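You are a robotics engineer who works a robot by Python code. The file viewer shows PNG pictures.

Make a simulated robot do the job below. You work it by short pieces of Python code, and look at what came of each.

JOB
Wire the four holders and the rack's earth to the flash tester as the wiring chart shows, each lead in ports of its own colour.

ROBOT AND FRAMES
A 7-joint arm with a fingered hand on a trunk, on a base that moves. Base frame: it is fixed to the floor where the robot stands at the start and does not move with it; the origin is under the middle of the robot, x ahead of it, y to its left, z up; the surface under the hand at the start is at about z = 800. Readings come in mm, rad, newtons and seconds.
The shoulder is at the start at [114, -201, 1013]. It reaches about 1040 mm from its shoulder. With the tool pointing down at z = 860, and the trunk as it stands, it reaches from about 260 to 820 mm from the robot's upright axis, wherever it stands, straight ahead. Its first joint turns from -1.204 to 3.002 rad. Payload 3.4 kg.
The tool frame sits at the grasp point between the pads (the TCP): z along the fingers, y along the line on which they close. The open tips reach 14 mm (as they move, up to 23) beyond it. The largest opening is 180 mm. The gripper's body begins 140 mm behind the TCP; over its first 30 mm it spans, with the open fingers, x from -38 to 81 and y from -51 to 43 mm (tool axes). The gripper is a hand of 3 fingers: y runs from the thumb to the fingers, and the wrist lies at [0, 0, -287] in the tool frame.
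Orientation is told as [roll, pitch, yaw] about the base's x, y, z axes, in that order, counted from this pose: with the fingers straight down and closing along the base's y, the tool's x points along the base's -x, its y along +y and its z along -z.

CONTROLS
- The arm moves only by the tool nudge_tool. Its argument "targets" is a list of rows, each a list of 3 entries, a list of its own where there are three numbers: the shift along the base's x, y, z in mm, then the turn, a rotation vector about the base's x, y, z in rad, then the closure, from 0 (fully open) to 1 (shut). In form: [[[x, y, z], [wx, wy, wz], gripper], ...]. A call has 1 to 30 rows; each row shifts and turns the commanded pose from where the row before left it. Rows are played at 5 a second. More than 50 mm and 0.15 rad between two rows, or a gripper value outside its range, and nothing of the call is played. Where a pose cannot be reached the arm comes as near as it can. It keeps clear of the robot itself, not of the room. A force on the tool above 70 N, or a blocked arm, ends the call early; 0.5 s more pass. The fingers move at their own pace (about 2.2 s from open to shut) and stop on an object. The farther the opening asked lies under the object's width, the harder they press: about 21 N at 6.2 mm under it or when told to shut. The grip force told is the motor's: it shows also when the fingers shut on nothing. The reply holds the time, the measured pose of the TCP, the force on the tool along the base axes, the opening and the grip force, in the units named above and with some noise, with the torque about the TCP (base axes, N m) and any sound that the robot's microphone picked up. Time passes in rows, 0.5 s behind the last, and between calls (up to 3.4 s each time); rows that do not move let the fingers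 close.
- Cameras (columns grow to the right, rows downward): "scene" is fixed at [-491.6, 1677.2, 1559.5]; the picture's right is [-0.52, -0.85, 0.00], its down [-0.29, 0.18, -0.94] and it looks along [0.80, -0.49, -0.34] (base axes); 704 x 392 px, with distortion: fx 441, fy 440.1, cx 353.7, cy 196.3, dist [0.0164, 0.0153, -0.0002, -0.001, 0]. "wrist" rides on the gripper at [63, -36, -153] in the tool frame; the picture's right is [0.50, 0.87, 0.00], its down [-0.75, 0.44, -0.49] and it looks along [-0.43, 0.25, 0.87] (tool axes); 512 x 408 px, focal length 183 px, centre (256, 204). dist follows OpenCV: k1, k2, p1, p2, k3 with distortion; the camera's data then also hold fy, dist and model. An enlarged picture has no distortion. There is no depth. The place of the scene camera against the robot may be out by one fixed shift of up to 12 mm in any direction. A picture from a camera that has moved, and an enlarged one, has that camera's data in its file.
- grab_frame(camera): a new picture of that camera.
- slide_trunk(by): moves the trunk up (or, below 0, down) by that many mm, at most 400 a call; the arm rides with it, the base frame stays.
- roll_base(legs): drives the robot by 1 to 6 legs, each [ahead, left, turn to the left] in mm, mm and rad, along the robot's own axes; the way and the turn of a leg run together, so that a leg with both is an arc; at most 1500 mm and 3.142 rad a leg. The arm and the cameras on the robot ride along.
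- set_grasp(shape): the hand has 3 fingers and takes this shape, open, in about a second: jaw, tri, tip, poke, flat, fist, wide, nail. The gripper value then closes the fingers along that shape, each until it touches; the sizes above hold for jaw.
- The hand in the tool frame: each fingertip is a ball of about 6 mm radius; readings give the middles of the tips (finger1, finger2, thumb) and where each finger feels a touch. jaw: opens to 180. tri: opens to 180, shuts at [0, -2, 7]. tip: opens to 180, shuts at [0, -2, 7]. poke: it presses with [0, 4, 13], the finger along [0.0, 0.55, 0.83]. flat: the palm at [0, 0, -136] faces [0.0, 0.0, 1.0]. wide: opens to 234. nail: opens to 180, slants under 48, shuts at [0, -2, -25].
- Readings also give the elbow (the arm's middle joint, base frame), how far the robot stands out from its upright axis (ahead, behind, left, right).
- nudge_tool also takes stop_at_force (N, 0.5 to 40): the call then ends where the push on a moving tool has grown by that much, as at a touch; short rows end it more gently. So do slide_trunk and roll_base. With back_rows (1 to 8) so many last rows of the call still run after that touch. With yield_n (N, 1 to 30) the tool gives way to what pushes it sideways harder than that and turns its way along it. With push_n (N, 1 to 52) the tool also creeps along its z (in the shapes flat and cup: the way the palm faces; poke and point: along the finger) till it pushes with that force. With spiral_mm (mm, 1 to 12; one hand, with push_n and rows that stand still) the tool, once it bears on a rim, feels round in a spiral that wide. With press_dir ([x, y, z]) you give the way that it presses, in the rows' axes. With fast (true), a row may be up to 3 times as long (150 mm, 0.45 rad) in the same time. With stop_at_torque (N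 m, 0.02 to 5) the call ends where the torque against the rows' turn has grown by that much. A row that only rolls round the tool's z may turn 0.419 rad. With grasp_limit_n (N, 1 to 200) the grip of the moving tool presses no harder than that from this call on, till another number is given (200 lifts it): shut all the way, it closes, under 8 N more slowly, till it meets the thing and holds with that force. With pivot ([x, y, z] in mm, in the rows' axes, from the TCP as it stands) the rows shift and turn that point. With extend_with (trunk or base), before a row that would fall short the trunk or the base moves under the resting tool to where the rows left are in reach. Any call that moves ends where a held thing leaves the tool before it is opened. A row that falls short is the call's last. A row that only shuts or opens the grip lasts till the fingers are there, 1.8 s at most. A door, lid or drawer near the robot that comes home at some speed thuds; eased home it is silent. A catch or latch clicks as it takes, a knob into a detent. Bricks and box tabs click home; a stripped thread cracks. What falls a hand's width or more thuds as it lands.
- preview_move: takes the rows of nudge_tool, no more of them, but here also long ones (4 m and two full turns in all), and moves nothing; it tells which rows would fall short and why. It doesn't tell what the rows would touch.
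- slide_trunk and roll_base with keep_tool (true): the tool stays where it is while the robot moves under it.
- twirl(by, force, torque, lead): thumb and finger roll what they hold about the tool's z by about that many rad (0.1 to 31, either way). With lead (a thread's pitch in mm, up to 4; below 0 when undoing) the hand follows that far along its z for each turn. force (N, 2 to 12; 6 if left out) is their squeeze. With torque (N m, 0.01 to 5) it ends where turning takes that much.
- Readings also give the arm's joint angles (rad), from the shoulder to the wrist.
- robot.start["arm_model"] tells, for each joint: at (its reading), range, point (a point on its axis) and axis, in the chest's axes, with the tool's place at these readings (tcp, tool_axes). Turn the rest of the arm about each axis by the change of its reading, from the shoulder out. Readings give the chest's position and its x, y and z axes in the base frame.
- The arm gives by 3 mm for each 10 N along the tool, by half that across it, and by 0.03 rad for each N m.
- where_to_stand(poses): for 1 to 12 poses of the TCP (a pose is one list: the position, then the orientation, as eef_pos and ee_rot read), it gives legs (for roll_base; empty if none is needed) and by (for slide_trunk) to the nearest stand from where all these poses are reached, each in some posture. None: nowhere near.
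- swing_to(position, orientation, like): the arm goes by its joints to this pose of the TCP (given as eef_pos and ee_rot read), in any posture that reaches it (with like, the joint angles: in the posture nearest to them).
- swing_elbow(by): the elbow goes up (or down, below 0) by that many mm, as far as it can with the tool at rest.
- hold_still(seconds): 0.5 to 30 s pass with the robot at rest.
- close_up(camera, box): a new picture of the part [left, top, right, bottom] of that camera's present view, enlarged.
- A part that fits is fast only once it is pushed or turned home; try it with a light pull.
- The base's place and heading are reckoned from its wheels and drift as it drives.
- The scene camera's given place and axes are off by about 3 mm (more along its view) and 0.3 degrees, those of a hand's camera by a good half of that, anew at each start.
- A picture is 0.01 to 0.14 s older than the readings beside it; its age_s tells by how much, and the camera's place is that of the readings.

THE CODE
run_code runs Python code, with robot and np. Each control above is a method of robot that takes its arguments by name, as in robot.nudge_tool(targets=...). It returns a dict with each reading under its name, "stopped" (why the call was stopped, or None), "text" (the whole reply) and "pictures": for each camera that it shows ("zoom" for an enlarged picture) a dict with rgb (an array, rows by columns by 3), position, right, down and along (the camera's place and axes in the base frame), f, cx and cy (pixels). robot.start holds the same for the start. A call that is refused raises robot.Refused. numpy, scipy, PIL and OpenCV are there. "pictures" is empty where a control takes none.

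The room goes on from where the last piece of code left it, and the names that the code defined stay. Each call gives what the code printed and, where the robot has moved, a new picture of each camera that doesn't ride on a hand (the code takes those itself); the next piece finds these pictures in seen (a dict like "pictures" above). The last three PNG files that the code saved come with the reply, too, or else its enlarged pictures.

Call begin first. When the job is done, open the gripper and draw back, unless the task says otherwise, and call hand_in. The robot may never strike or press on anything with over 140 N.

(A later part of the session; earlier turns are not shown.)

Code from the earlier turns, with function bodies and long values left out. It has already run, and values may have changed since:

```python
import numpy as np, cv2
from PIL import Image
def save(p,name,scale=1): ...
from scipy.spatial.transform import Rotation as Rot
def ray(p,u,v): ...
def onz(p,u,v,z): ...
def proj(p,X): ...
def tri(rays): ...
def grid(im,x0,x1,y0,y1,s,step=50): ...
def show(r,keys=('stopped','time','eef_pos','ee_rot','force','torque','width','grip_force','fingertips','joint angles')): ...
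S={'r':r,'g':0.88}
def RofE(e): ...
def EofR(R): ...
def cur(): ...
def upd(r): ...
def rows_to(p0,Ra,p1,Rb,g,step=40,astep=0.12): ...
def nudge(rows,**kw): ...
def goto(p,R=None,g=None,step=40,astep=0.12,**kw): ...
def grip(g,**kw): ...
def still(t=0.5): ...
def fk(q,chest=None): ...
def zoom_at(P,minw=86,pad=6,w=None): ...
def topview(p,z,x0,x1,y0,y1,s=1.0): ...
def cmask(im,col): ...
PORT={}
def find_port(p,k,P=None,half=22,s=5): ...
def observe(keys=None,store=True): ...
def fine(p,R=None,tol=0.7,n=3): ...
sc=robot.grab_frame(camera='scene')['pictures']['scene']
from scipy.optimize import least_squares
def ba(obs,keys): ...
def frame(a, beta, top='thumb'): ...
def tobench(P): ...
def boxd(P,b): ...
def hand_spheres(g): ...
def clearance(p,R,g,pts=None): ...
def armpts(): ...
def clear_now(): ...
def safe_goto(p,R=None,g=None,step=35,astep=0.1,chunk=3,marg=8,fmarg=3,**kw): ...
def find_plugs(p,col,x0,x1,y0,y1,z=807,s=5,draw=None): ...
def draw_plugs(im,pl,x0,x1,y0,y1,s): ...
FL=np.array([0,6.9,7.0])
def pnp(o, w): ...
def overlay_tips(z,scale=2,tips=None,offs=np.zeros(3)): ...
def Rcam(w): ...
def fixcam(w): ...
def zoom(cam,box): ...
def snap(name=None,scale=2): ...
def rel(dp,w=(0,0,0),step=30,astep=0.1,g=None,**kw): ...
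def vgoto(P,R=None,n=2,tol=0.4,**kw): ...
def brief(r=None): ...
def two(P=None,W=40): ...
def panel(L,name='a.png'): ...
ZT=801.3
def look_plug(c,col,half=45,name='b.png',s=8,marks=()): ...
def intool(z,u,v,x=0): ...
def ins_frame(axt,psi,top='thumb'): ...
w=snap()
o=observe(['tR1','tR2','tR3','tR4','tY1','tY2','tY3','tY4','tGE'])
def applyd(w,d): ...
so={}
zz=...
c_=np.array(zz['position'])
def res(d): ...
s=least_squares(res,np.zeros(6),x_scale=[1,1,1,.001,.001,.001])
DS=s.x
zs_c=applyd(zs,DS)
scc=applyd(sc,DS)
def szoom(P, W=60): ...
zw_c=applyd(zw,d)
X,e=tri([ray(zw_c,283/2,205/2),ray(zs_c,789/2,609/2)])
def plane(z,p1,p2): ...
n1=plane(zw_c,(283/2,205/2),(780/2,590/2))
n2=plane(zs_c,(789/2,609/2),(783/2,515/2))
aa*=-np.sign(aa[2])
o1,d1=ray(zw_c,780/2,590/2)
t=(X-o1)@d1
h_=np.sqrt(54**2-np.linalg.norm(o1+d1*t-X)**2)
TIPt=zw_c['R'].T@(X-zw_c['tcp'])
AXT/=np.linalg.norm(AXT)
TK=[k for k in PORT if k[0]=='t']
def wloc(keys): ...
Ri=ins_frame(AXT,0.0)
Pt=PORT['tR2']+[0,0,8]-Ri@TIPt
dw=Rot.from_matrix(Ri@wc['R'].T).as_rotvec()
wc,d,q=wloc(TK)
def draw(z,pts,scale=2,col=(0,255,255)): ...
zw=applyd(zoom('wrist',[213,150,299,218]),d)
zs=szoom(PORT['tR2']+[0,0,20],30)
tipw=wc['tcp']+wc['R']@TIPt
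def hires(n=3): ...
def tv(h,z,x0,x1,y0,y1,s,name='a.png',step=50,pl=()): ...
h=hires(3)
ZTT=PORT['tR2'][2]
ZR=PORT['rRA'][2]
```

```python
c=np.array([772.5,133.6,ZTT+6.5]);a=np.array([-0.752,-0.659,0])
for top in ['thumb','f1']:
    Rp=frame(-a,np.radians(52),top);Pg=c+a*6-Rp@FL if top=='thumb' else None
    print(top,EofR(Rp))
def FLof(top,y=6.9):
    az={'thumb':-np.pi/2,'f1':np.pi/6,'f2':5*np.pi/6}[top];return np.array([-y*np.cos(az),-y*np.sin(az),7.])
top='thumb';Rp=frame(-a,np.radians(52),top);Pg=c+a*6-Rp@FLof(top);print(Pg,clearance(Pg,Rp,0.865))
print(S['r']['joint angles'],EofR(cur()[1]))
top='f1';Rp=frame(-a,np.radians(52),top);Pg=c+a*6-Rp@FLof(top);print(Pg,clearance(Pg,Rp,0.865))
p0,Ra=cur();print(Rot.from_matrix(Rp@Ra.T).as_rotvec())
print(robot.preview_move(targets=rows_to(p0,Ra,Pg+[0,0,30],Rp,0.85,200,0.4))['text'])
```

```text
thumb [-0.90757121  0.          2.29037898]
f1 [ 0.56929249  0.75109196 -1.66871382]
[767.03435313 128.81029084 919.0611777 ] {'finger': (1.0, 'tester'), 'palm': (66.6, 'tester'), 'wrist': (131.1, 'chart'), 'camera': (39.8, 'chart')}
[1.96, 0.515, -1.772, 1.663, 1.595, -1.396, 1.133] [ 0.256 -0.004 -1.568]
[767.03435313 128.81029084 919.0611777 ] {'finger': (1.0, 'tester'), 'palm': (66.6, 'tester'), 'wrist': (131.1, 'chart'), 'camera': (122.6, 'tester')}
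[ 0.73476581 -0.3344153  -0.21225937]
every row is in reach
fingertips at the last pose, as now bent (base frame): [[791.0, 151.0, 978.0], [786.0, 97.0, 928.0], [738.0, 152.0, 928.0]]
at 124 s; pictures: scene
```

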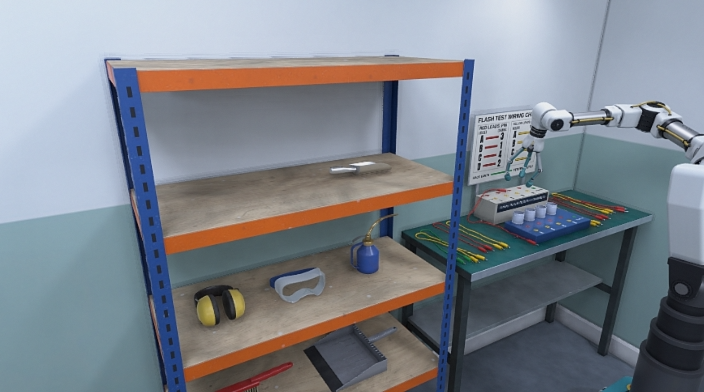

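```python
r=safe_goto(Pg+[-30,-25,60],Rp,g=0.86);r=safe_goto(Pg+[-10,-9,28],Rp);still(0.6);print(clear_now(),S['r']['joint angles'])
print(look_plug(c,'R',name='a.png'))
save(szoom(c,40),'b.png',1.5)
```

```text
{'finger': (28.2, 'tester'), 'palm': (90.4, 'chart'), 'wrist': (141.5, 'chart'), 'camera': (141.6, 'chart'), 'forearm': (152.7, 'chart'), 'upperarm': (172.2, 'rwall')} [1.632, 0.897, -1.653, 1.724, 1.36, -0.565, 1.251]
[]
at 128 s; pictures: scene, a.png, b.png
```

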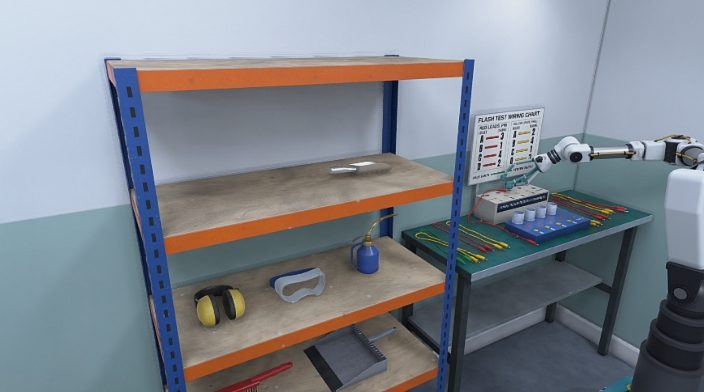

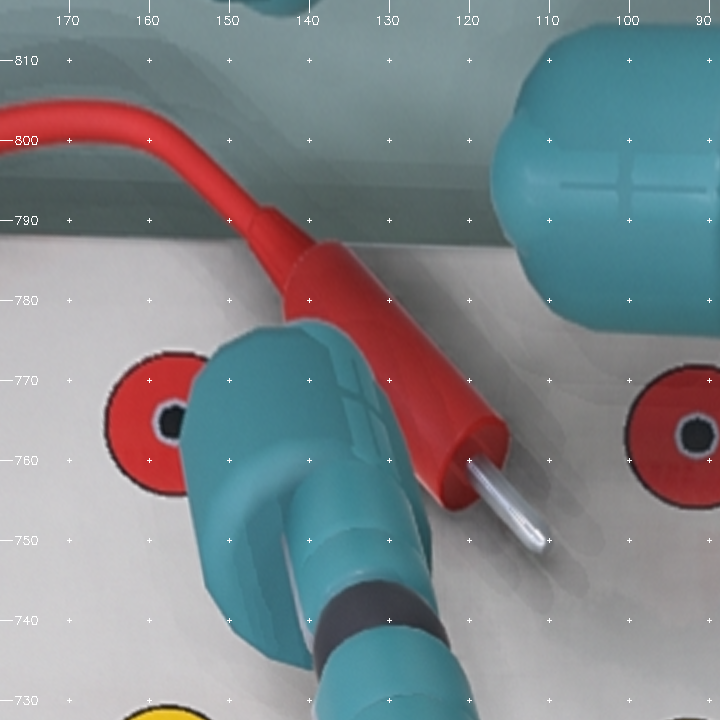

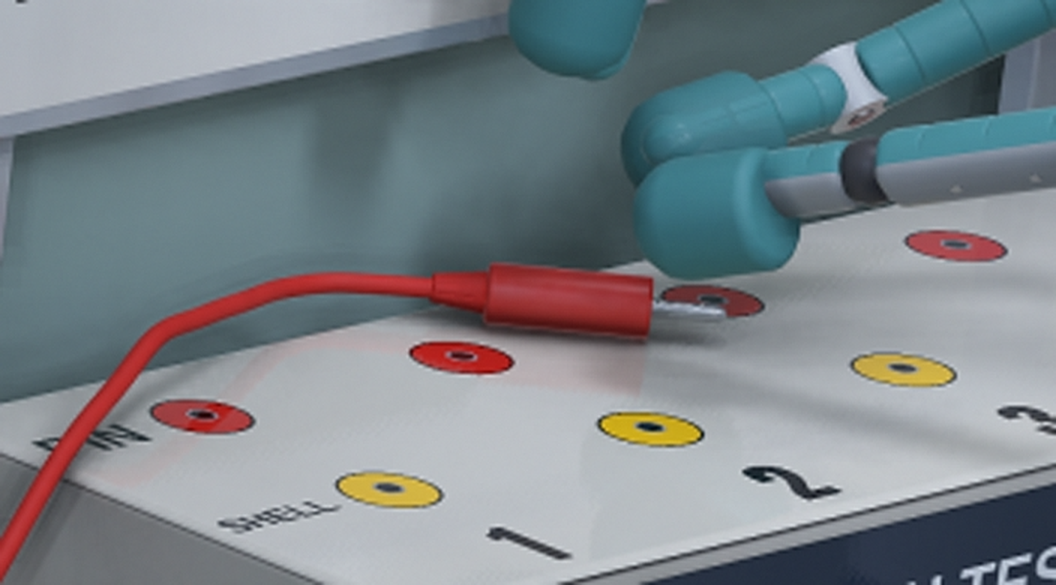

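```python
c=np.array([771.1,129.1,ZTT+6.5]);a=np.array([-0.758,-0.652,0])
Rp=frame(-a,np.radians(52),top);Pg=c+a*7-Rp@FLof(top)
w=vgoto(Pg+[0,0,14],Rp,n=3);print(w['tcp']-Pg)
r=rel([0,0,-18],step=1.5,stop_at_force=2);brief();print(snap()['tcp']-Pg)
L=[two(c)]
r=upd(robot.nudge_tool(targets=[[[0,0,-0.8],[0,0,0],0.90],[[0,0,-0.8],[0,0,0],0.92],[[0,0,-0.4],[0,0,0],0.94],[[0,0,0],[0,0,0],0.94]],grasp_limit_n=25));S['g']=0.94;brief();print(snap()['tcp']-Pg)
L.append(two(c))
r=grip(0.96);brief();print(snap()['tcp']-Pg)
L.append(two(c))
panel(L)
```

```text
[-0.51499631  0.40163506 14.69440709]
STOPPED: stopped in row 11: the force on the tool changed by as much as was asked; the commanded pose now lies on the row's line, as far along as the tool got
time: 132.8 | eef_pos: [762.4, 122.6, 919.7] | ee_rot: [0.564, 0.747, -1.68] | force: [0.7, 0.4, 0.7] | torque: [0.01, 0.0, 0.0] | width: 24.3 | grip_force: 0.1 | fingertips: [[15.4, 9.4, 6.5], [-15.6, 9.2, 7.5], [0.3, -18.1, 7.3]] | touch: [-, -, [-4.0, -20.2, 13.9]] | stopped in row 11: the force on the tool changed by as much as was asked; the commanded pose now lies on the row's line, as far along as the tool got
[-1.50726598  0.1377238   0.36789626]
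time: 134.9 | eef_pos: [763.4, 122.8, 917.3] | ee_rot: [0.567, 0.745, -1.679] | force: [0.2, 0.6, 2.1] | torque: [-0.01, -0.06, -0.03] | width: 10.9 | grip_force: 2.6 | fingertips: [[2.3, 1.1, 5.5], [-6.1, 6.1, 5.9], [-0.2, -11.7, 5.8]] | touch: [-, [-4.9, 2.3, 6.3], [-3.1, -7.6, 8.1]]
[-0.66954189  0.05115934 -0.8706085 ]
time: 135.7 | eef_pos: [762.2, 122.1, 919.0] | ee_rot: [0.569, 0.747, -1.678] | force: [-0.7, -0.2, 3.3] | mean force: [0.06, -0.19, 1.96] | torque: [0.0, -0.03, 0.0] | width: 9.0 | grip_force: 9.8 | fingertips: [[1.6, -0.7, 3.4], [-3.0, 6.1, 6.2], [0.7, -9.6, 4.7]] | touch: [-, -, [-1.4, -5.7, 7.2]]
[-0.95733429  0.78418131 -0.1497437 ]
at 136 s; pictures: scene, a.png
```

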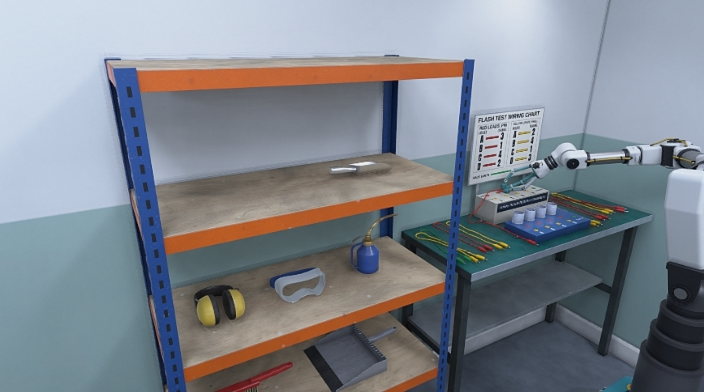

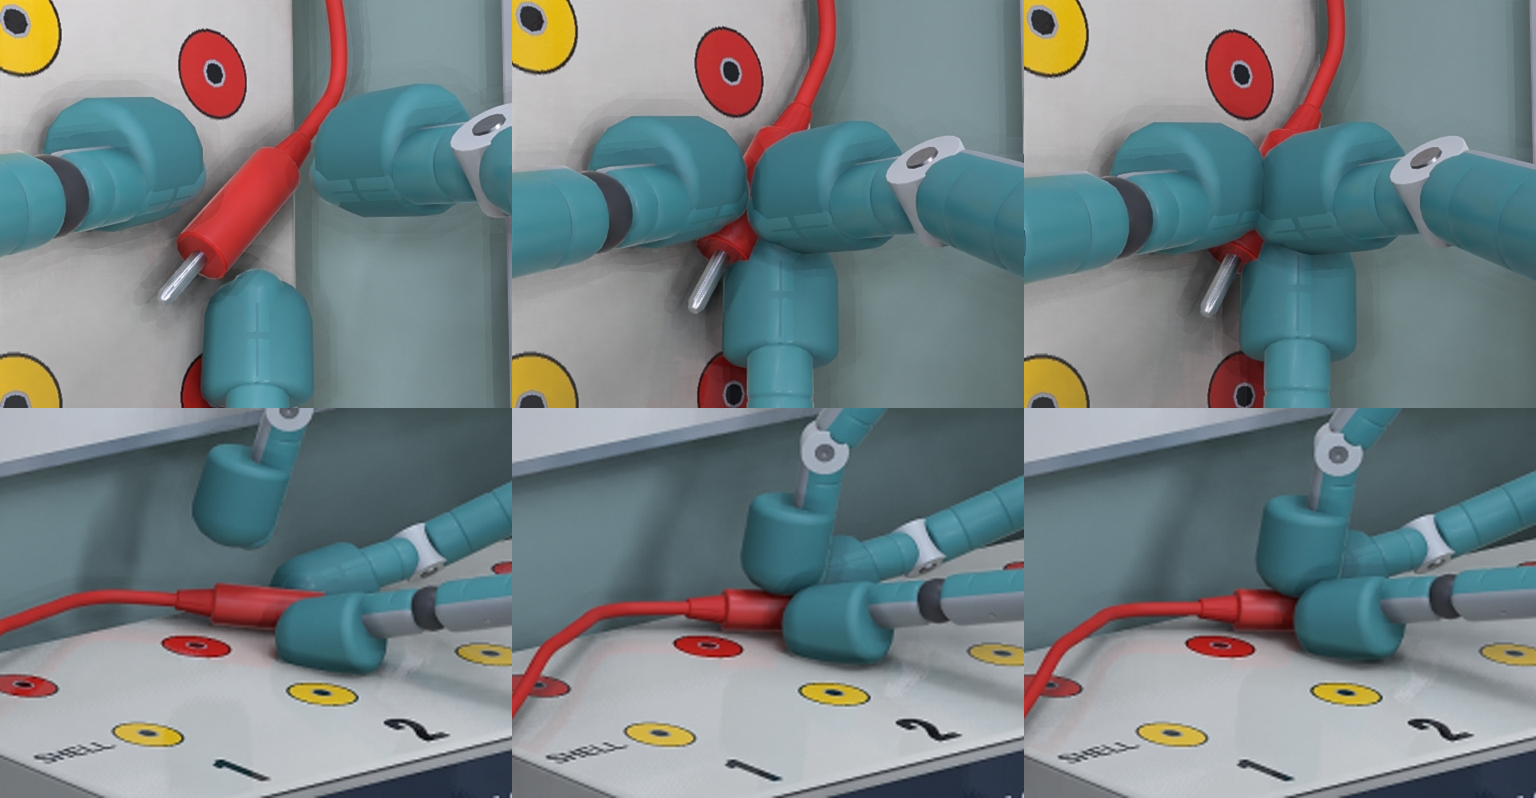

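```python
r=rel([-4,-4,6],step=3);brief()
L=[two(c)]
r=still(1.5);brief()
L.append(two(c))
panel(L)
```

```text
STOPPED: stopped in row 3: the held thing left the tool; the commanded pose is now the measured one
time: 137.3 | eef_pos: [759.7, 119.8, 923.9] | ee_rot: [0.567, 0.745, -1.682] | force: [-0.6, 1.3, 0.4] | torque: [0.01, 0.02, -0.02] | width: 7.4 | grip_force: 0.1 | fingertips: [[9.9, 4.9, 7.6], [-7.8, 5.0, 6.9], [-0.2, -9.5, 7.0]] | stopped in row 3: the held thing left the tool; the commanded pose is now the measured one
time: 138.8 | eef_pos: [759.7, 119.9, 923.9] | ee_rot: [0.567, 0.745, -1.68] | force: [0.3, -0.7, 0.1] | mean force: [-0.22, 0.07, 0.18] | torque: [0.0, -0.02, -0.02] | width: 7.4 | grip_force: 0.0 | fingertips: [[9.9, 4.9, 7.6], [-7.8, 5.0, 6.9], [-0.2, -9.5, 7.0]]
at 139 s; pictures: scene, a.png
```

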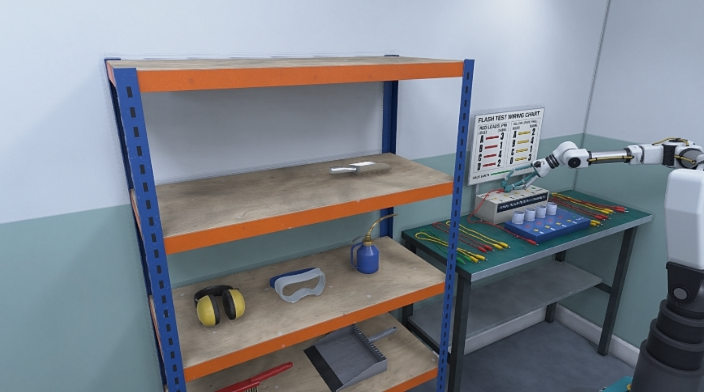

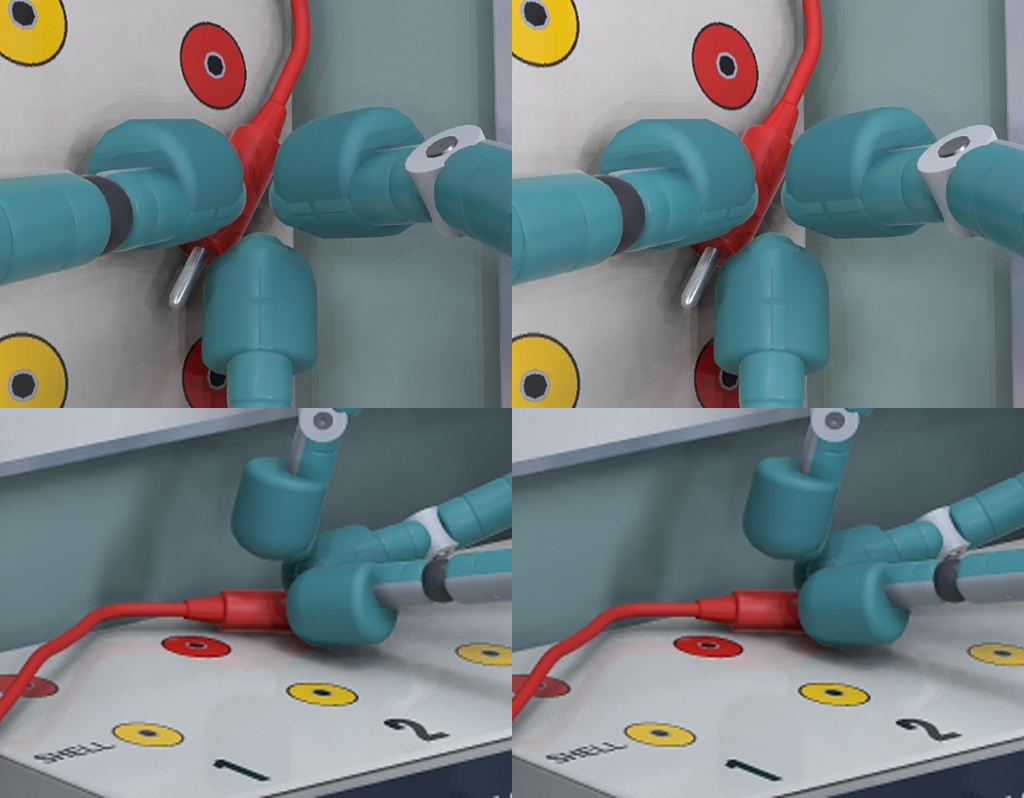

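```python
r=grip(0.85);r=rel([-8,-8,18]);still(0.5)
print(look_plug(c,'R',name='a.png'))
```

```text
[]
at 141 s; pictures: scene, a.png
```

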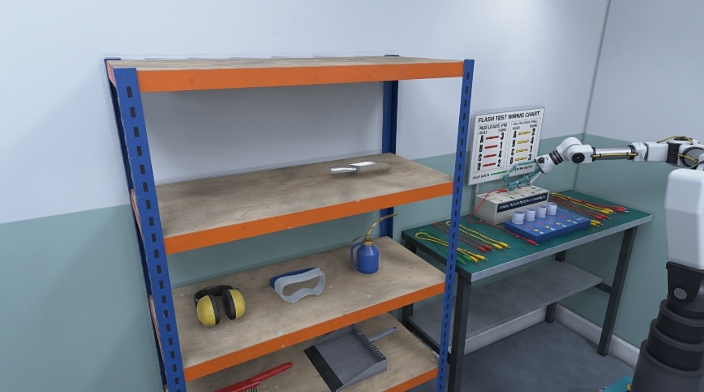

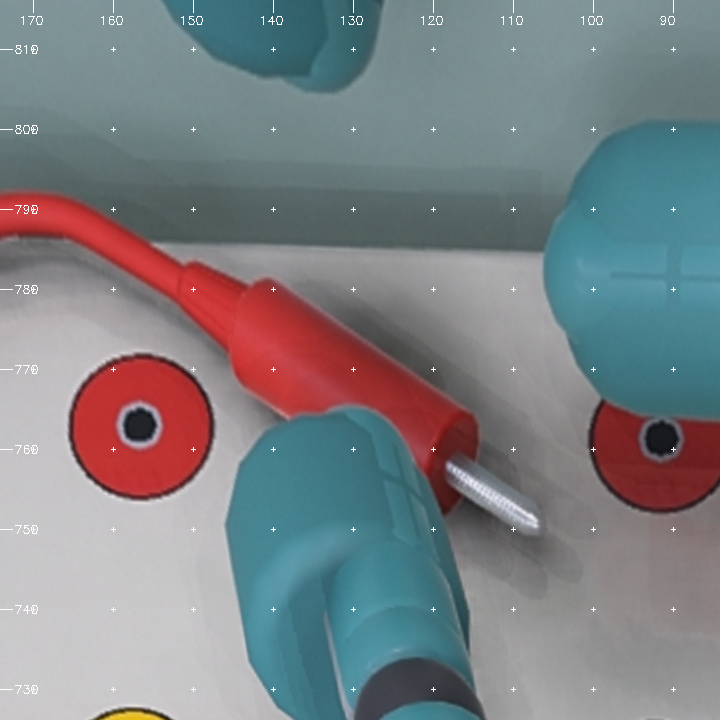

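```python
c=np.array([767,130.5,ZTT+6.5]);a=np.array([-0.66,-0.75,0])
Rp=frame(-a,np.radians(45),top);Pg=c-a*1-Rp@FLof(top,9)
print(clearance(Pg,Rp,0.86))
grip(0.86)
w=vgoto(Pg+[0,0,14],Rp,n=2);print(w['tcp']-Pg)
r=rel([0,0,-18],step=1.5,stop_at_force=1.5);brief();print(snap()['tcp']-Pg)
r=rel([0,0,1.2])
L=[two(c)]
r=rel([-30,21,0],step=4,stop_at_force=4);brief();L.append(two())
r=rel([-30,21,0],step=4,stop_at_force=4);brief();L.append(two())
panel(L)
```

```text
{'finger': (3.7, 'tester'), 'palm': (58.2, 'chart'), 'wrist': (93.6, 'chart'), 'camera': (116.0, 'chart')}
[ 2.21660189  1.40596213 12.511586  ]
STOPPED: stopped in row 12: the force on the tool changed by as much as was asked; the commanded pose now lies on the row's line, as far along as the tool got
time: 145.8 | eef_pos: [770.9, 132.2, 919.5] | ee_rot: [0.473, 0.662, -1.607] | force: [0.3, -0.4, 0.4] | torque: [0.0, 0.03, 0.04] | width: 27.0 | grip_force: 0.0 | fingertips: [[16.6, 8.2, 7.5], [-16.2, 10.2, 7.5], [0.1, -19.4, 7.2]] | touch: [-, -, [-3.7, -19.2, 13.9]] | stopped in row 12: the force on the tool changed by as much as was asked; the commanded pose now lies on the row's line, as far along as the tool got
[ 2.09807826  0.5764841  -0.4815986 ]
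time: 148.7 | eef_pos: [739.6, 153.8, 919.8] | ee_rot: [0.474, 0.659, -1.604] | force: [0.3, -0.1, 0.4] | torque: [0.0, 0.01, -0.03] | width: 25.5 | grip_force: 0.1 | fingertips: [[16.6, 8.2, 7.5], [-16.2, 10.2, 7.5], [0.1, -19.4, 7.2]]
time: 151.3 | eef_pos: [710.4, 173.5, 920.8] | ee_rot: [0.478, 0.661, -1.603] | force: [-0.1, 0.1, -0.5] | torque: [-0.01, 0.0, 0.02] | width: 25.3 | grip_force: 0.0 | fingertips: [[16.6, 8.2, 7.5], [-16.2, 10.2, 7.5], [0.1, -19.4, 7.2]]
at 151 s; pictures: scene, a.png
```

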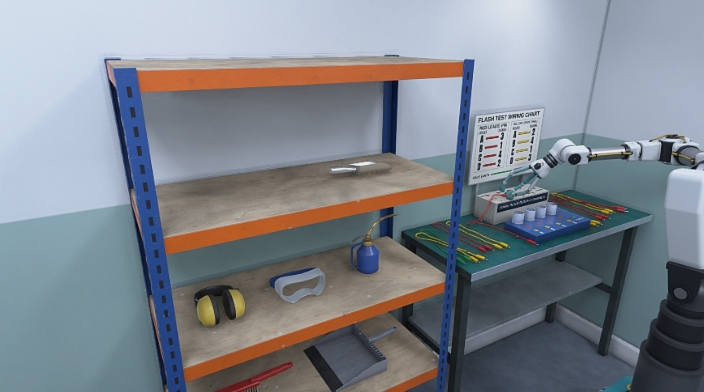

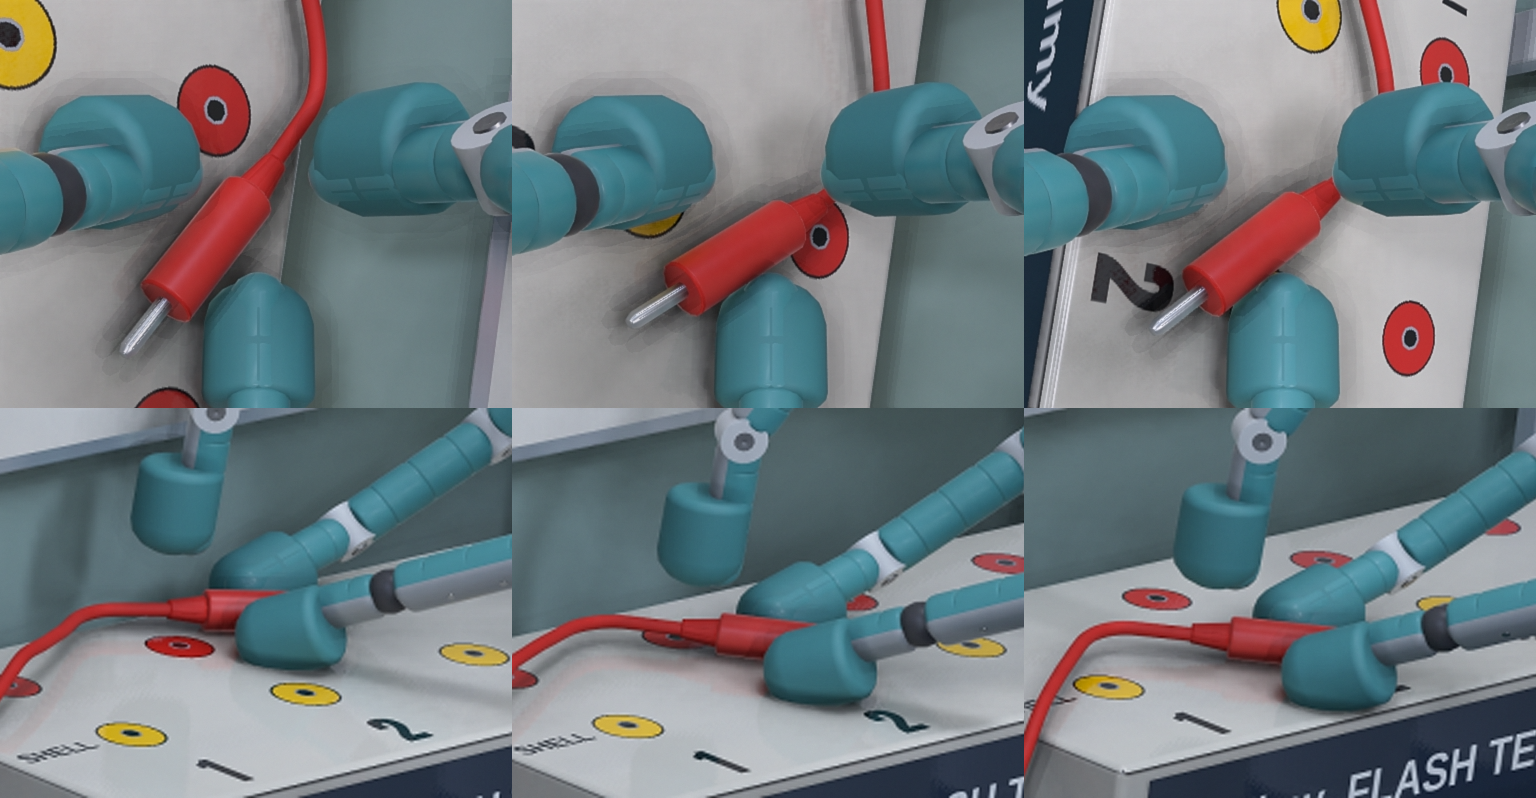

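```python
r=rel([0,0,45],step=15)
def frameA(a,sg=1):
    a=np.array(a,float);a[2]=0;a/=np.linalg.norm(a);x=sg*a;z=np.array([0,0,-1.]);return np.stack([x,np.cross(z,x),z],1)
c=np.array([710,180,ZTT+6]);a=np.array([-0.85,-0.52,0])
Ra=frameA(a)
r=safe_goto(c+[0,0,50],Ra,g=0.78);still(0.6);print(clear_now(),S['r']['joint angles'])
pl=look_plug(c,'R',name='a.png');print(pl)
```

```text
{'finger': (52.2, 'chart'), 'palm': (43.3, 'chart'), 'wrist': (23.8, 'chart'), 'camera': (105.0, 'chart'), 'forearm': (35.4, 'chart'), 'upperarm': (311.0, 'holders')} [1.77, 0.237, -1.574, 1.021, 1.644, -1.642, -1.339]
[(array([715.61088291, 171.06557547, 908.81427318]), array([-0.74402791, -0.66814854,  0.        ]))]
at 167 s; pictures: scene, a.png
```

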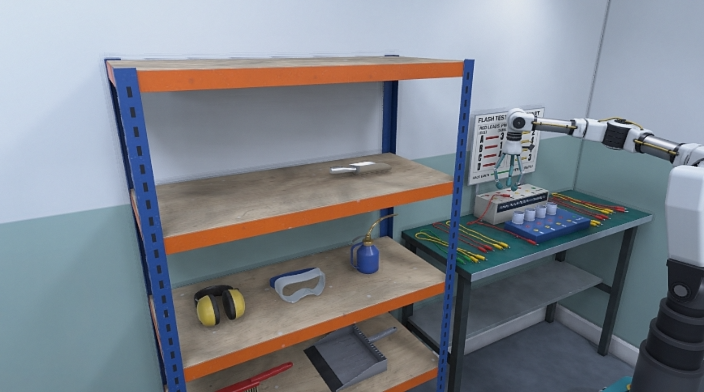

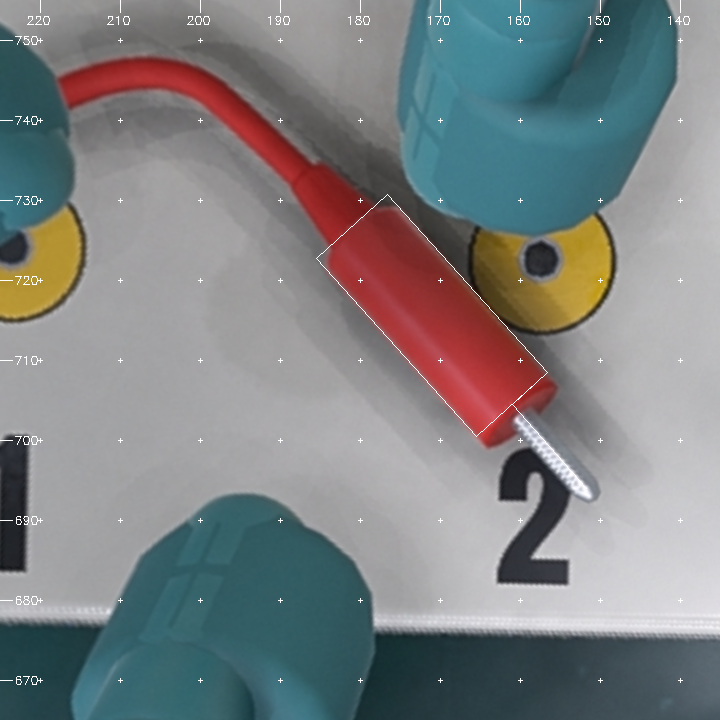

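```python
c=np.array([714,169.8,ZTT+6]);a=np.array([-0.744,-0.668,0])
Ra=frameA(a);GA=np.array([0,-3.5,8.5])
Pg=c-Ra@GA
grip(0.82)
w=vgoto(Pg+[0,0,14],Ra,n=3);print(w['tcp']-Pg,clear_now())
r=rel([0,0,-20],step=1.5,stop_at_force=1.5);brief();print(snap()['tcp']-Pg)
r=rel([0,0,0.5])
L=[two(c)]
S['g']=1.0
r=upd(robot.nudge_tool(targets=[[[0,0,0],[0,0,0],1.0],[[0,0,0],[0,0,0],1.0]],grasp_limit_n=6));brief();L.append(two(c))
r=rel([0,0,8],step=4);brief();still(1.0);brief();L.append(two(c))
panel(L)
```

```text
[ 0.18686574 -0.55137103 14.16248217] {'finger': (25.2, 'tester'), 'palm': (42.1, 'chart'), 'wrist': (22.0, 'chart'), 'camera': (90.7, 'chart'), 'forearm': (33.6, 'chart'), 'upperarm': (293.2, 'holders')}
STOPPED: stopped in row 14: the force on the tool changed by as much as was asked; the commanded pose now lies on the row's line, as far along as the tool got
time: 173.6 | eef_pos: [712.2, 172.0, 914.0] | ee_rot: [0.0, -0.001, 0.734] | force: [0.0, -1.3, 0.9] | torque: [-0.03, -0.03, 0.03] | width: 32.6 | grip_force: 0.0 | fingertips: [[18.5, 11.1, 6.9], [-18.8, 11.0, 7.3], [0.6, -22.7, 6.8]] | touch: [-, [-19.2, 11.6, 14.3], [1.9, -24.9, 14.2]] | stopped in row 14: the force on the tool changed by as much as was asked; the commanded pose now lies on the row's line, as far along as the tool got
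[ 0.50334523 -0.81748655 -2.58276854]
time: 175.8 | eef_pos: [712.8, 172.2, 914.9] | ee_rot: [0.002, -0.001, 0.734] | force: [-0.2, 0.7, 0.9] | mean force: [-0.12, 0.0, 0.31] | torque: [0.02, -0.01, 0.01] | width: 10.0 | grip_force: 5.9 | fingertips: [[6.3, 4.2, 6.9], [-5.0, 4.4, 8.4], [0.5, -16.1, 7.3]] | touch: [[3.3, 1.5, 8.3], [-3.3, 0.6, 8.5], [-0.1, -11.9, 9.4]]
time: 176.7 | eef_pos: [713.1, 172.1, 923.0] | ee_rot: [0.002, -0.003, 0.734] | force: [0.0, 0.5, 0.5] | torque: [-0.04, -0.01, 0.02] | width: 11.0 | grip_force: 5.7 | fingertips: [[5.5, 4.5, 6.8], [-3.3, 3.6, 6.8], [-0.7, -16.3, 7.2]] | touch: [-, [-2.2, 1.9, 6.5], [-0.1, -12.5, 7.9]]
time: 177.7 | eef_pos: [713.1, 172.1, 923.0] | ee_rot: [0.002, -0.001, 0.734] | force: [-0.5, 0.2, -1.0] | mean force: [0.21, 0.08, -0.04] | torque: [0.03, -0.01, 0.02] | width: 11.0 | grip_force: 5.7 | fingertips: [[5.5, 4.5, 6.8], [-3.3, 3.6, 6.8], [-0.7, -16.3, 7.2]] | touch: [-, [-0.8, 1.8, 7.2], [-0.3, -12.0, 8.6]]
at 178 s; pictures: scene, a.png
```

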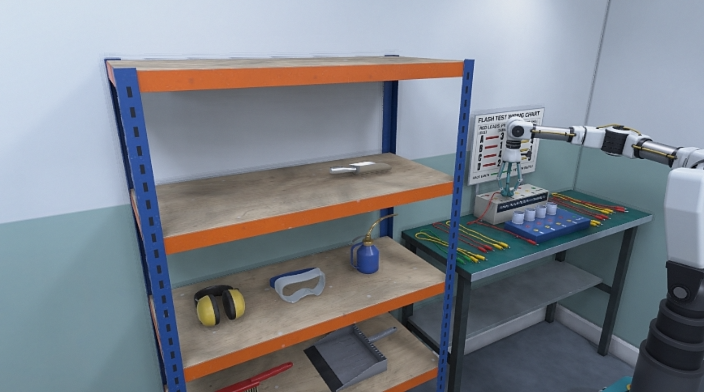

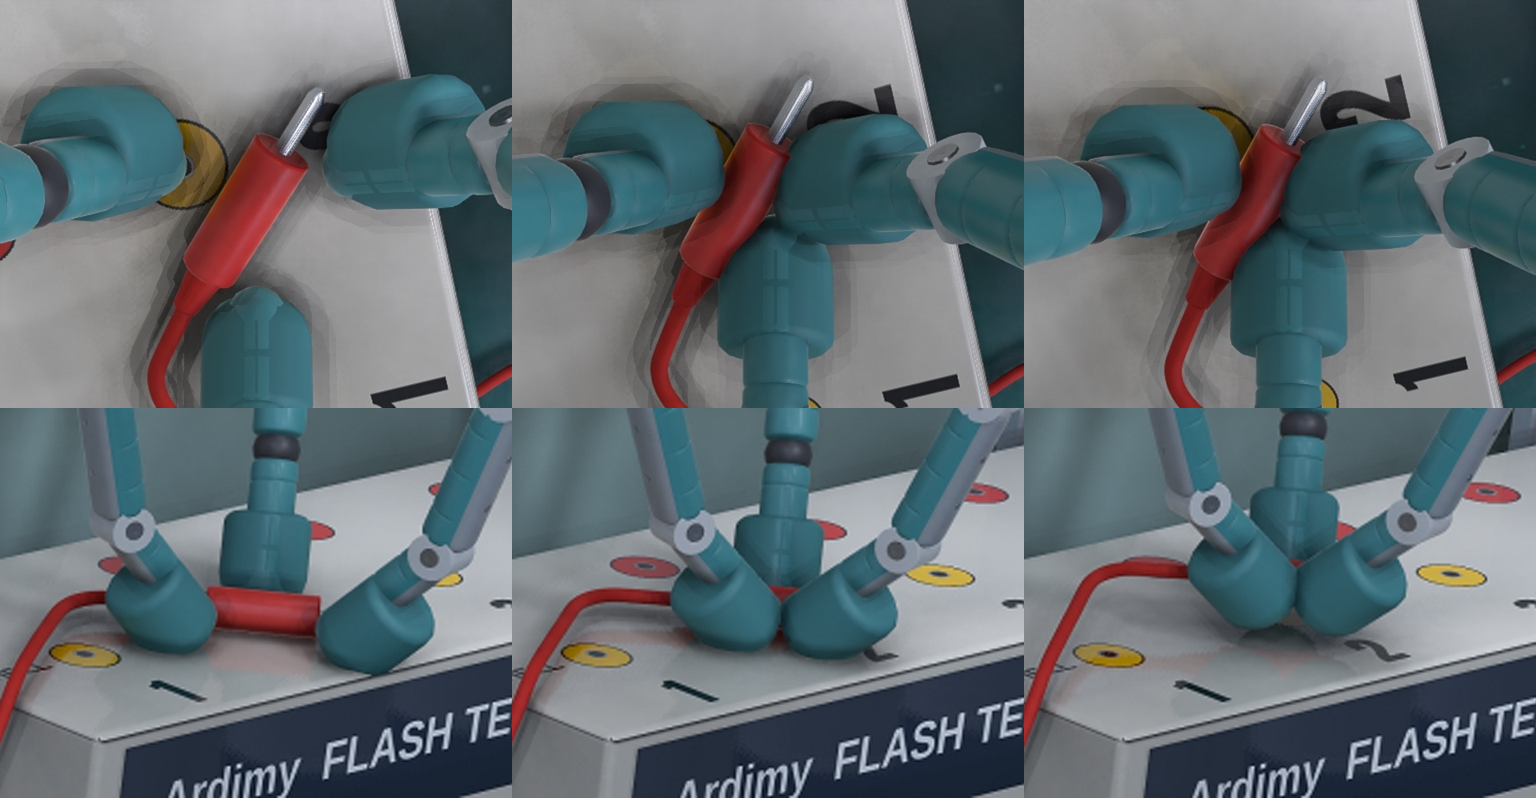

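```python
L=[]
for f in (10,15,21):
    r=upd(robot.nudge_tool(targets=[[[0,0,0],[0,0,0],1.0]]*4,grasp_limit_n=f));brief();L.append(two(c))
panel(L)
```

```text
time: 178.5 | eef_pos: [713.1, 172.1, 923.0] | ee_rot: [0.002, -0.001, 0.734] | force: [-0.1, -1.0, -0.5] | mean force: [-0.29, 0.04, -0.13] | torque: [0.01, 0.0, 0.01] | width: 11.2 | grip_force: 9.9 | fingertips: [[5.5, 3.7, 5.5], [-3.3, 3.6, 6.8], [0.4, -14.8, 7.0]] | touch: [-, -, [-0.2, -10.8, 8.0]]
time: 179.4 | eef_pos: [713.1, 172.1, 923.0] | ee_rot: [0.002, -0.001, 0.734] | force: [0.7, -0.4, 0.2] | mean force: [0.04, -0.16, -0.1] | torque: [0.02, -0.02, -0.01] | width: 10.8 | grip_force: 15.1 | fingertips: [[5.5, 3.7, 5.5], [-3.8, 4.9, 6.3], [0.9, -15.6, 6.3]] | touch: [-, -, [-0.2, -11.4, 7.2]]
time: 180.3 | eef_pos: [713.1, 172.1, 923.0] | ee_rot: [0.002, -0.001, 0.734] | force: [0.7, 0.4, -0.7] | mean force: [0.17, -0.17, 0.24] | torque: [0.0, -0.01, -0.02] | width: 11.4 | grip_force: 21.3 | fingertips: [[4.1, 4.1, 6.3], [-3.8, 4.9, 6.3], [0.1, -12.6, 5.4]] | touch: [-, -, [-0.6, -10.4, 7.1]]
at 180 s; pictures: scene, a.png
```

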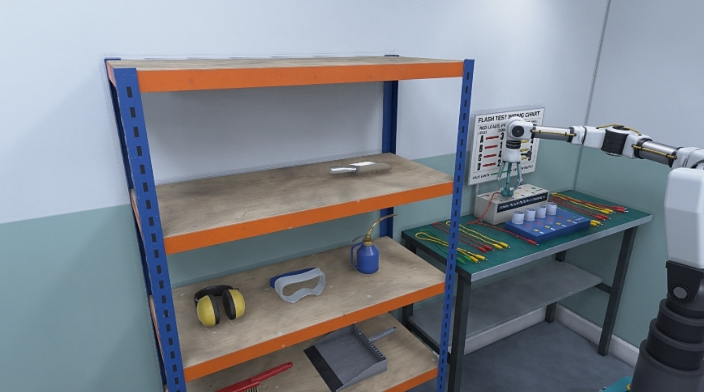

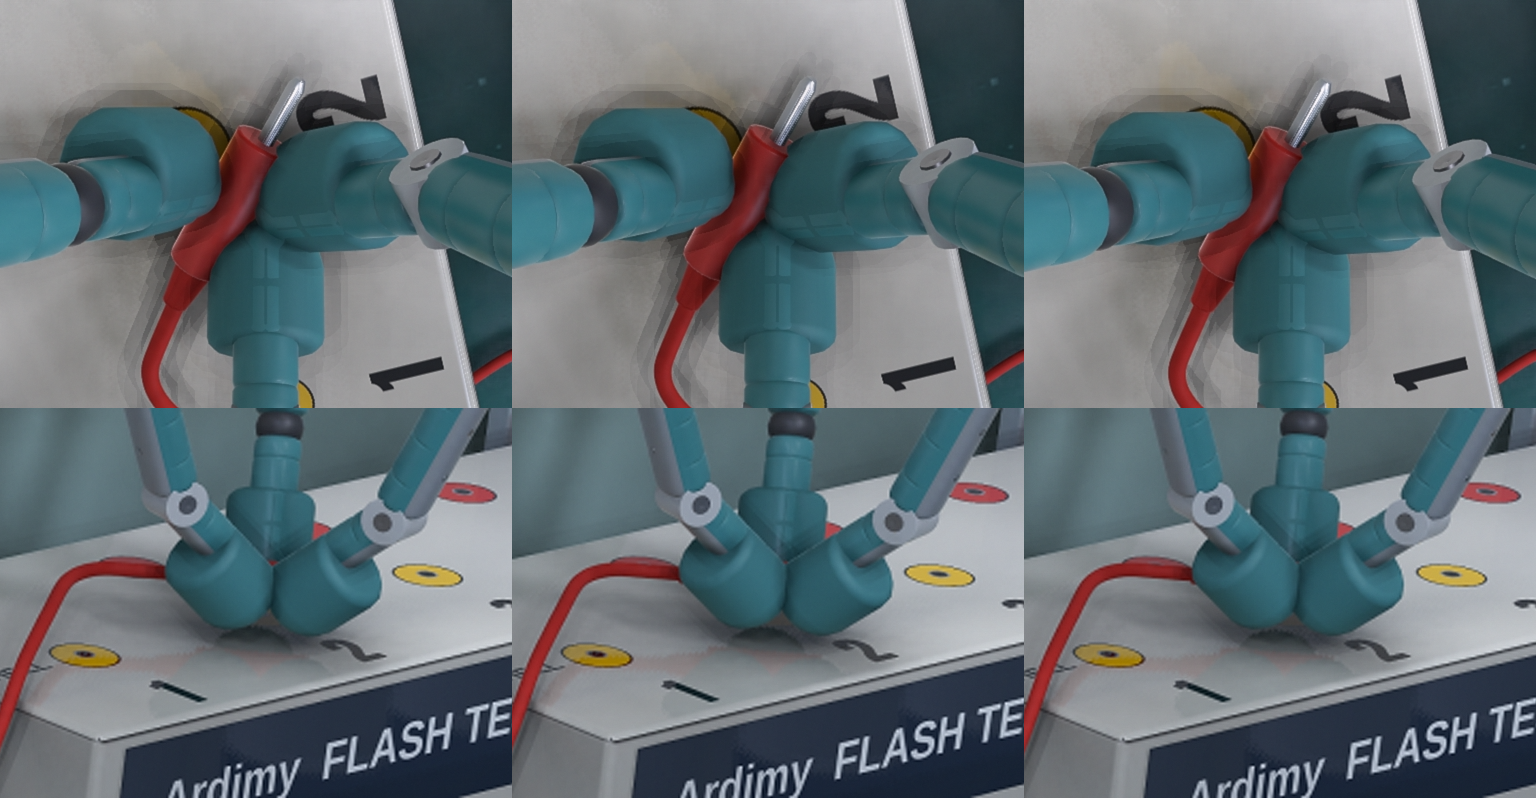

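```python
def RyT(t): return Rot.from_rotvec([0,t,0]).as_matrix()
PIN=np.array([0,-4.5,7.5])
r=upd(robot.nudge_tool(targets=[[[0,0,0],[0,0,0],1.0]]*3,grasp_limit_n=8));brief()
a=np.array([-0.1,-1,0]);Ra=frameA(a)
# rear (tool -x) low: tool z leans toward +x
Rt=Ra@RyT(np.radians(45));print(Rt[:,0],Rt[:,2])
C=np.array([705,170,ZTT+30])
r=safe_goto(C+[0,0,5]-Ra@PIN,Ra);brief();print(clear_now())
r=safe_goto(C-Rt@PIN,Rt,astep=0.08);brief();print(clear_now(),S['r']['joint angles'])
L=[two()]
w=snap();print(w['tcp']+w['R']@PIN)
panel(L)
```

```text
time: 181.5 | eef_pos: [713.1, 172.1, 923.0] | ee_rot: [0.002, -0.001, 0.734] | force: [0.9, 0.0, 0.0] | mean force: [-0.2, 0.4, -0.19] | torque: [0.01, 0.02, -0.01] | width: 10.6 | grip_force: 8.8 | fingertips: [[4.8, 4.3, 7.4], [-4.4, 3.9, 7.0], [-0.5, -15.1, 6.9]] | touch: [-, -, [-0.2, -11.1, 7.6]]
[-0.07035975 -0.70359754  0.70710678] [-0.07035975 -0.70359754 -0.70710678]
time: 187.4 | eef_pos: [699.4, 170.6, 945.5] | ee_rot: [0.003, 0.0, 1.464] | force: [-0.4, 0.2, 0.1] | torque: [0.02, 0.0, 0.02] | width: 10.3 | grip_force: 8.0 | fingertips: [[4.6, 4.3, 6.1], [-4.4, 3.9, 7.0], [-0.5, -15.1, 6.9]] | touch: [-, -, [-0.2, -12.2, 7.6]]
{'finger': (38.5, 'tester'), 'palm': (52.9, 'chart'), 'wrist': (32.5, 'chart'), 'camera': (45.6, 'chart'), 'forearm': (44.7, 'chart'), 'upperarm': (297.2, 'holders')}
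PREVIEW would fall short: row 2 (row 2: the arm is stretched; short by 3.0 mm and 0.244 rad; the last pose is in reach with the trunk moved by -100.0 mm; with extend_with the robot looks for a place from which the rows are in reach)
fingertips at the last pose, as now bent (base frame): [[697.0, 168.0, 938.0], [697.0, 174.0, 930.0], [716.0, 169.0, 933.0]]
time: 187.4 | eef_pos: [699.4, 170.6, 945.5] | ee_rot: [0.003, 0.0, 1.464] | force: [-0.4, 0.2, 0.1] | torque: [0.02, 0.0, 0.02] | width: 10.3 | grip_force: 8.0 | fingertips: [[4.6, 4.3, 6.1], [-4.4, 3.9, 7.0], [-0.5, -15.1, 6.9]] | touch: [-, -, [-0.2, -12.2, 7.6]]
{'finger': (38.5, 'tester'), 'palm': (52.9, 'chart'), 'wrist': (32.5, 'chart'), 'camera': (45.6, 'chart'), 'forearm': (44.7, 'chart'), 'upperarm': (297.2, 'holders')} [1.744, 0.291, -1.529, 1.112, 1.607, -1.662, -2.213]
[706.3060013  169.9009394  937.78170977]
at 187 s; pictures: scene, a.png
```

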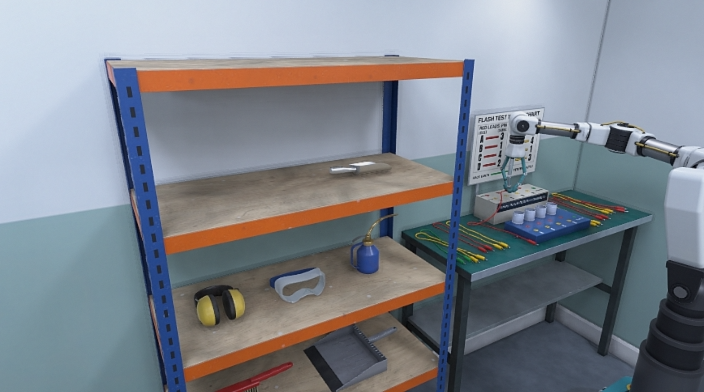

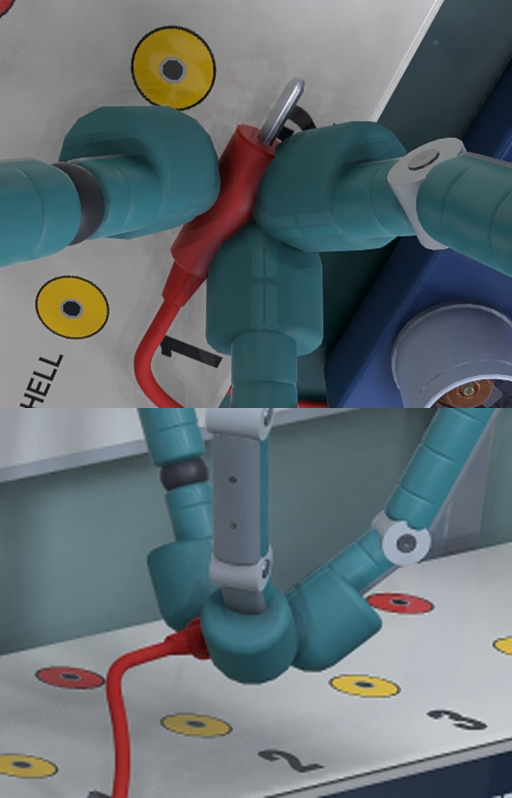

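```python
a=np.array([-1,0,0]);Ra=frameA(a)
r=safe_goto([670,230,985]);r=safe_goto([600,340,960],frameA([-0.7,-0.7,0]),step=25);r=safe_goto([480,358,880],Ra,step=25);brief()
Rt=Ra@RyT(np.radians(45));C=np.array([470,360,ZT+32])
r=safe_goto(C-Rt@PIN,Rt,astep=0.08);brief();print(clear_now(),S['r']['joint angles'])
w=snap();print(w['tcp']+w['R']@PIN)
panel([two()]);save(szoom([600,300,840],130),'b.png',1.5)
```

```text
time: 196.3 | eef_pos: [481.2, 357.8, 881.1] | ee_rot: [0.002, 0.003, 0.0] | force: [-0.5, 0.1, 0.2] | torque: [-0.02, -0.01, 0.01] | width: 10.3 | grip_force: 8.2 | fingertips: [[4.6, 4.3, 6.1], [-4.4, 3.9, 7.0], [-0.5, -15.1, 6.9]] | touch: [-, -, [-0.6, -11.2, 8.5]]
time: 200.8 | eef_pos: [474.1, 364.0, 837.5] | ee_rot: [0.0, 0.782, 0.008] | force: [0.0, -0.6, -0.2] | torque: [-0.01, -0.02, 0.02] | width: 10.3 | grip_force: 7.6 | fingertips: [[4.6, 4.3, 6.1], [-4.4, 3.9, 7.0], [-0.5, -15.1, 6.9]] | touch: [-, -, [-0.5, -12.0, 7.2]]
{'finger': (18.4, 'table'), 'palm': (74.8, 'holders'), 'wrist': (70.0, 'chart'), 'camera': (109.8, 'holders'), 'forearm': (80.9, 'chart'), 'upperarm': (216.8, 'rack')} [1.503, -0.176, -1.503, 0.675, 2.011, -2.007, -0.609]
[469.69077897 359.42520201 835.0482551 ]
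at 201 s; pictures: scene, a.png, b.png
```

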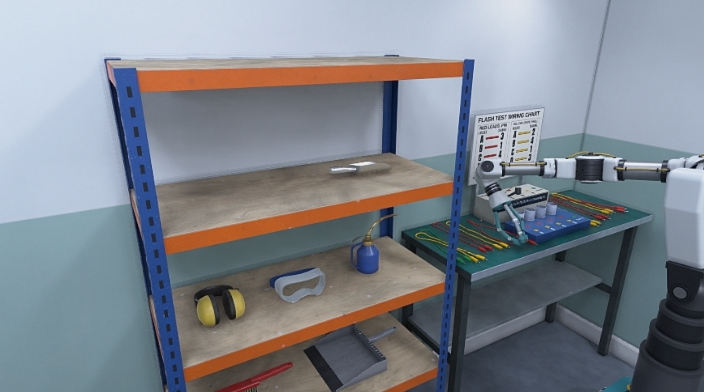

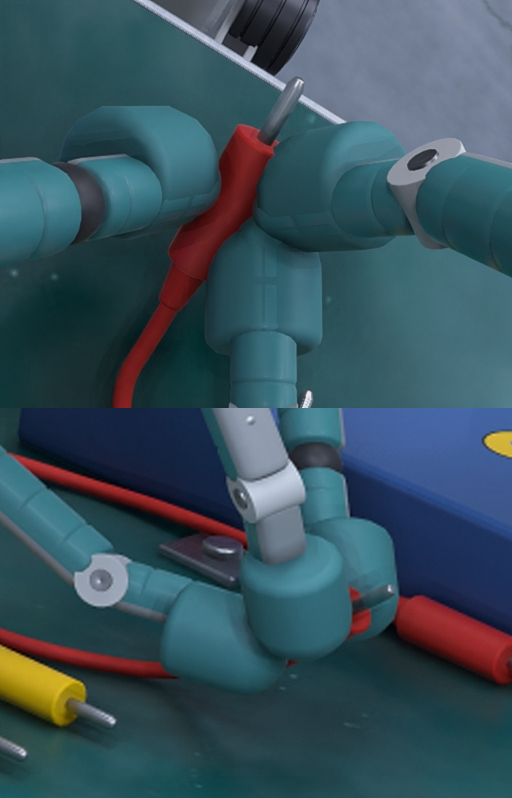

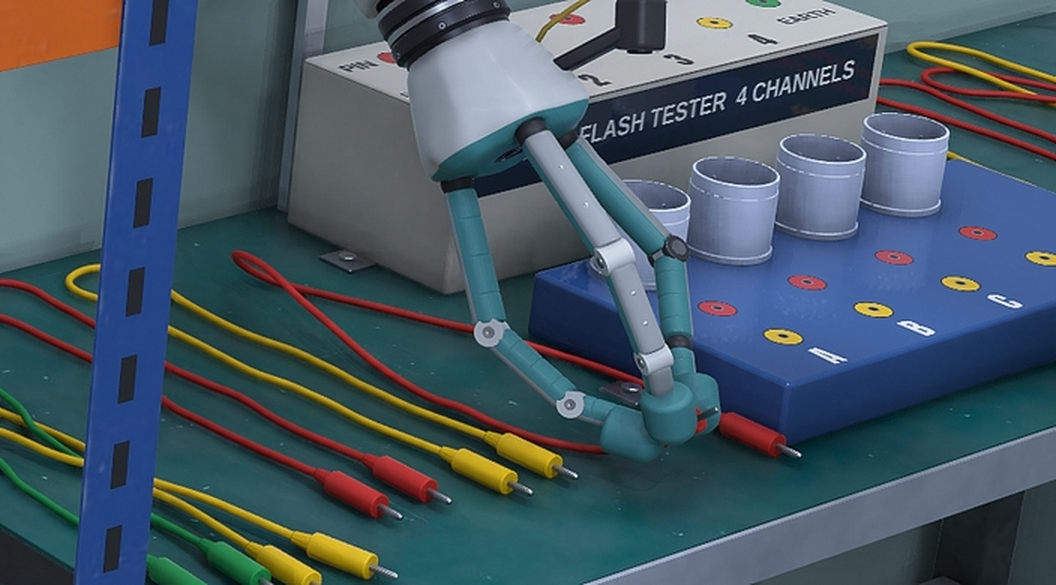

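```python
r=rel([-10,-4,0])
L=[]
for dz in (-14,-5,-5):
    r=rel([0,0,dz],step=2,stop_at_force=5);brief();w=snap();print((w['tcp']+w['R']@PIN).round(1));L.append(two())
    if r['stopped']: break
panel(L)
```

```text
time: 204.3 | eef_pos: [463.6, 359.7, 825.0] | ee_rot: [0.0, 0.781, 0.004] | force: [-0.2, 0.7, 0.3] | torque: [0.0, -0.01, -0.01] | width: 8.1 | grip_force: 0.1 | fingertips: [[4.8, -0.5, 6.3], [-3.7, 0.5, 5.9], [-0.7, -9.7, 4.6]]
[458.4 355.3 821.4]
STOPPED: stopped in row 1: the held thing left the tool; the commanded pose is now the measured one
time: 205.1 | eef_pos: [462.5, 361.1, 825.9] | ee_rot: [0.0, 0.781, 0.004] | force: [0.6, 1.1, 0.9] | torque: [0.0, -0.01, -0.01] | width: 0.0 | grip_force: 7.8 | fingertips: [[5.3, 3.0, 7.5], [-5.4, 3.8, 7.4], [-0.2, -5.3, 8.9]] | stopped in row 1: the held thing left the tool; the commanded pose is now the measured one
[458.7 356.2 822. ]
at 205 s; pictures: scene, a.png
```

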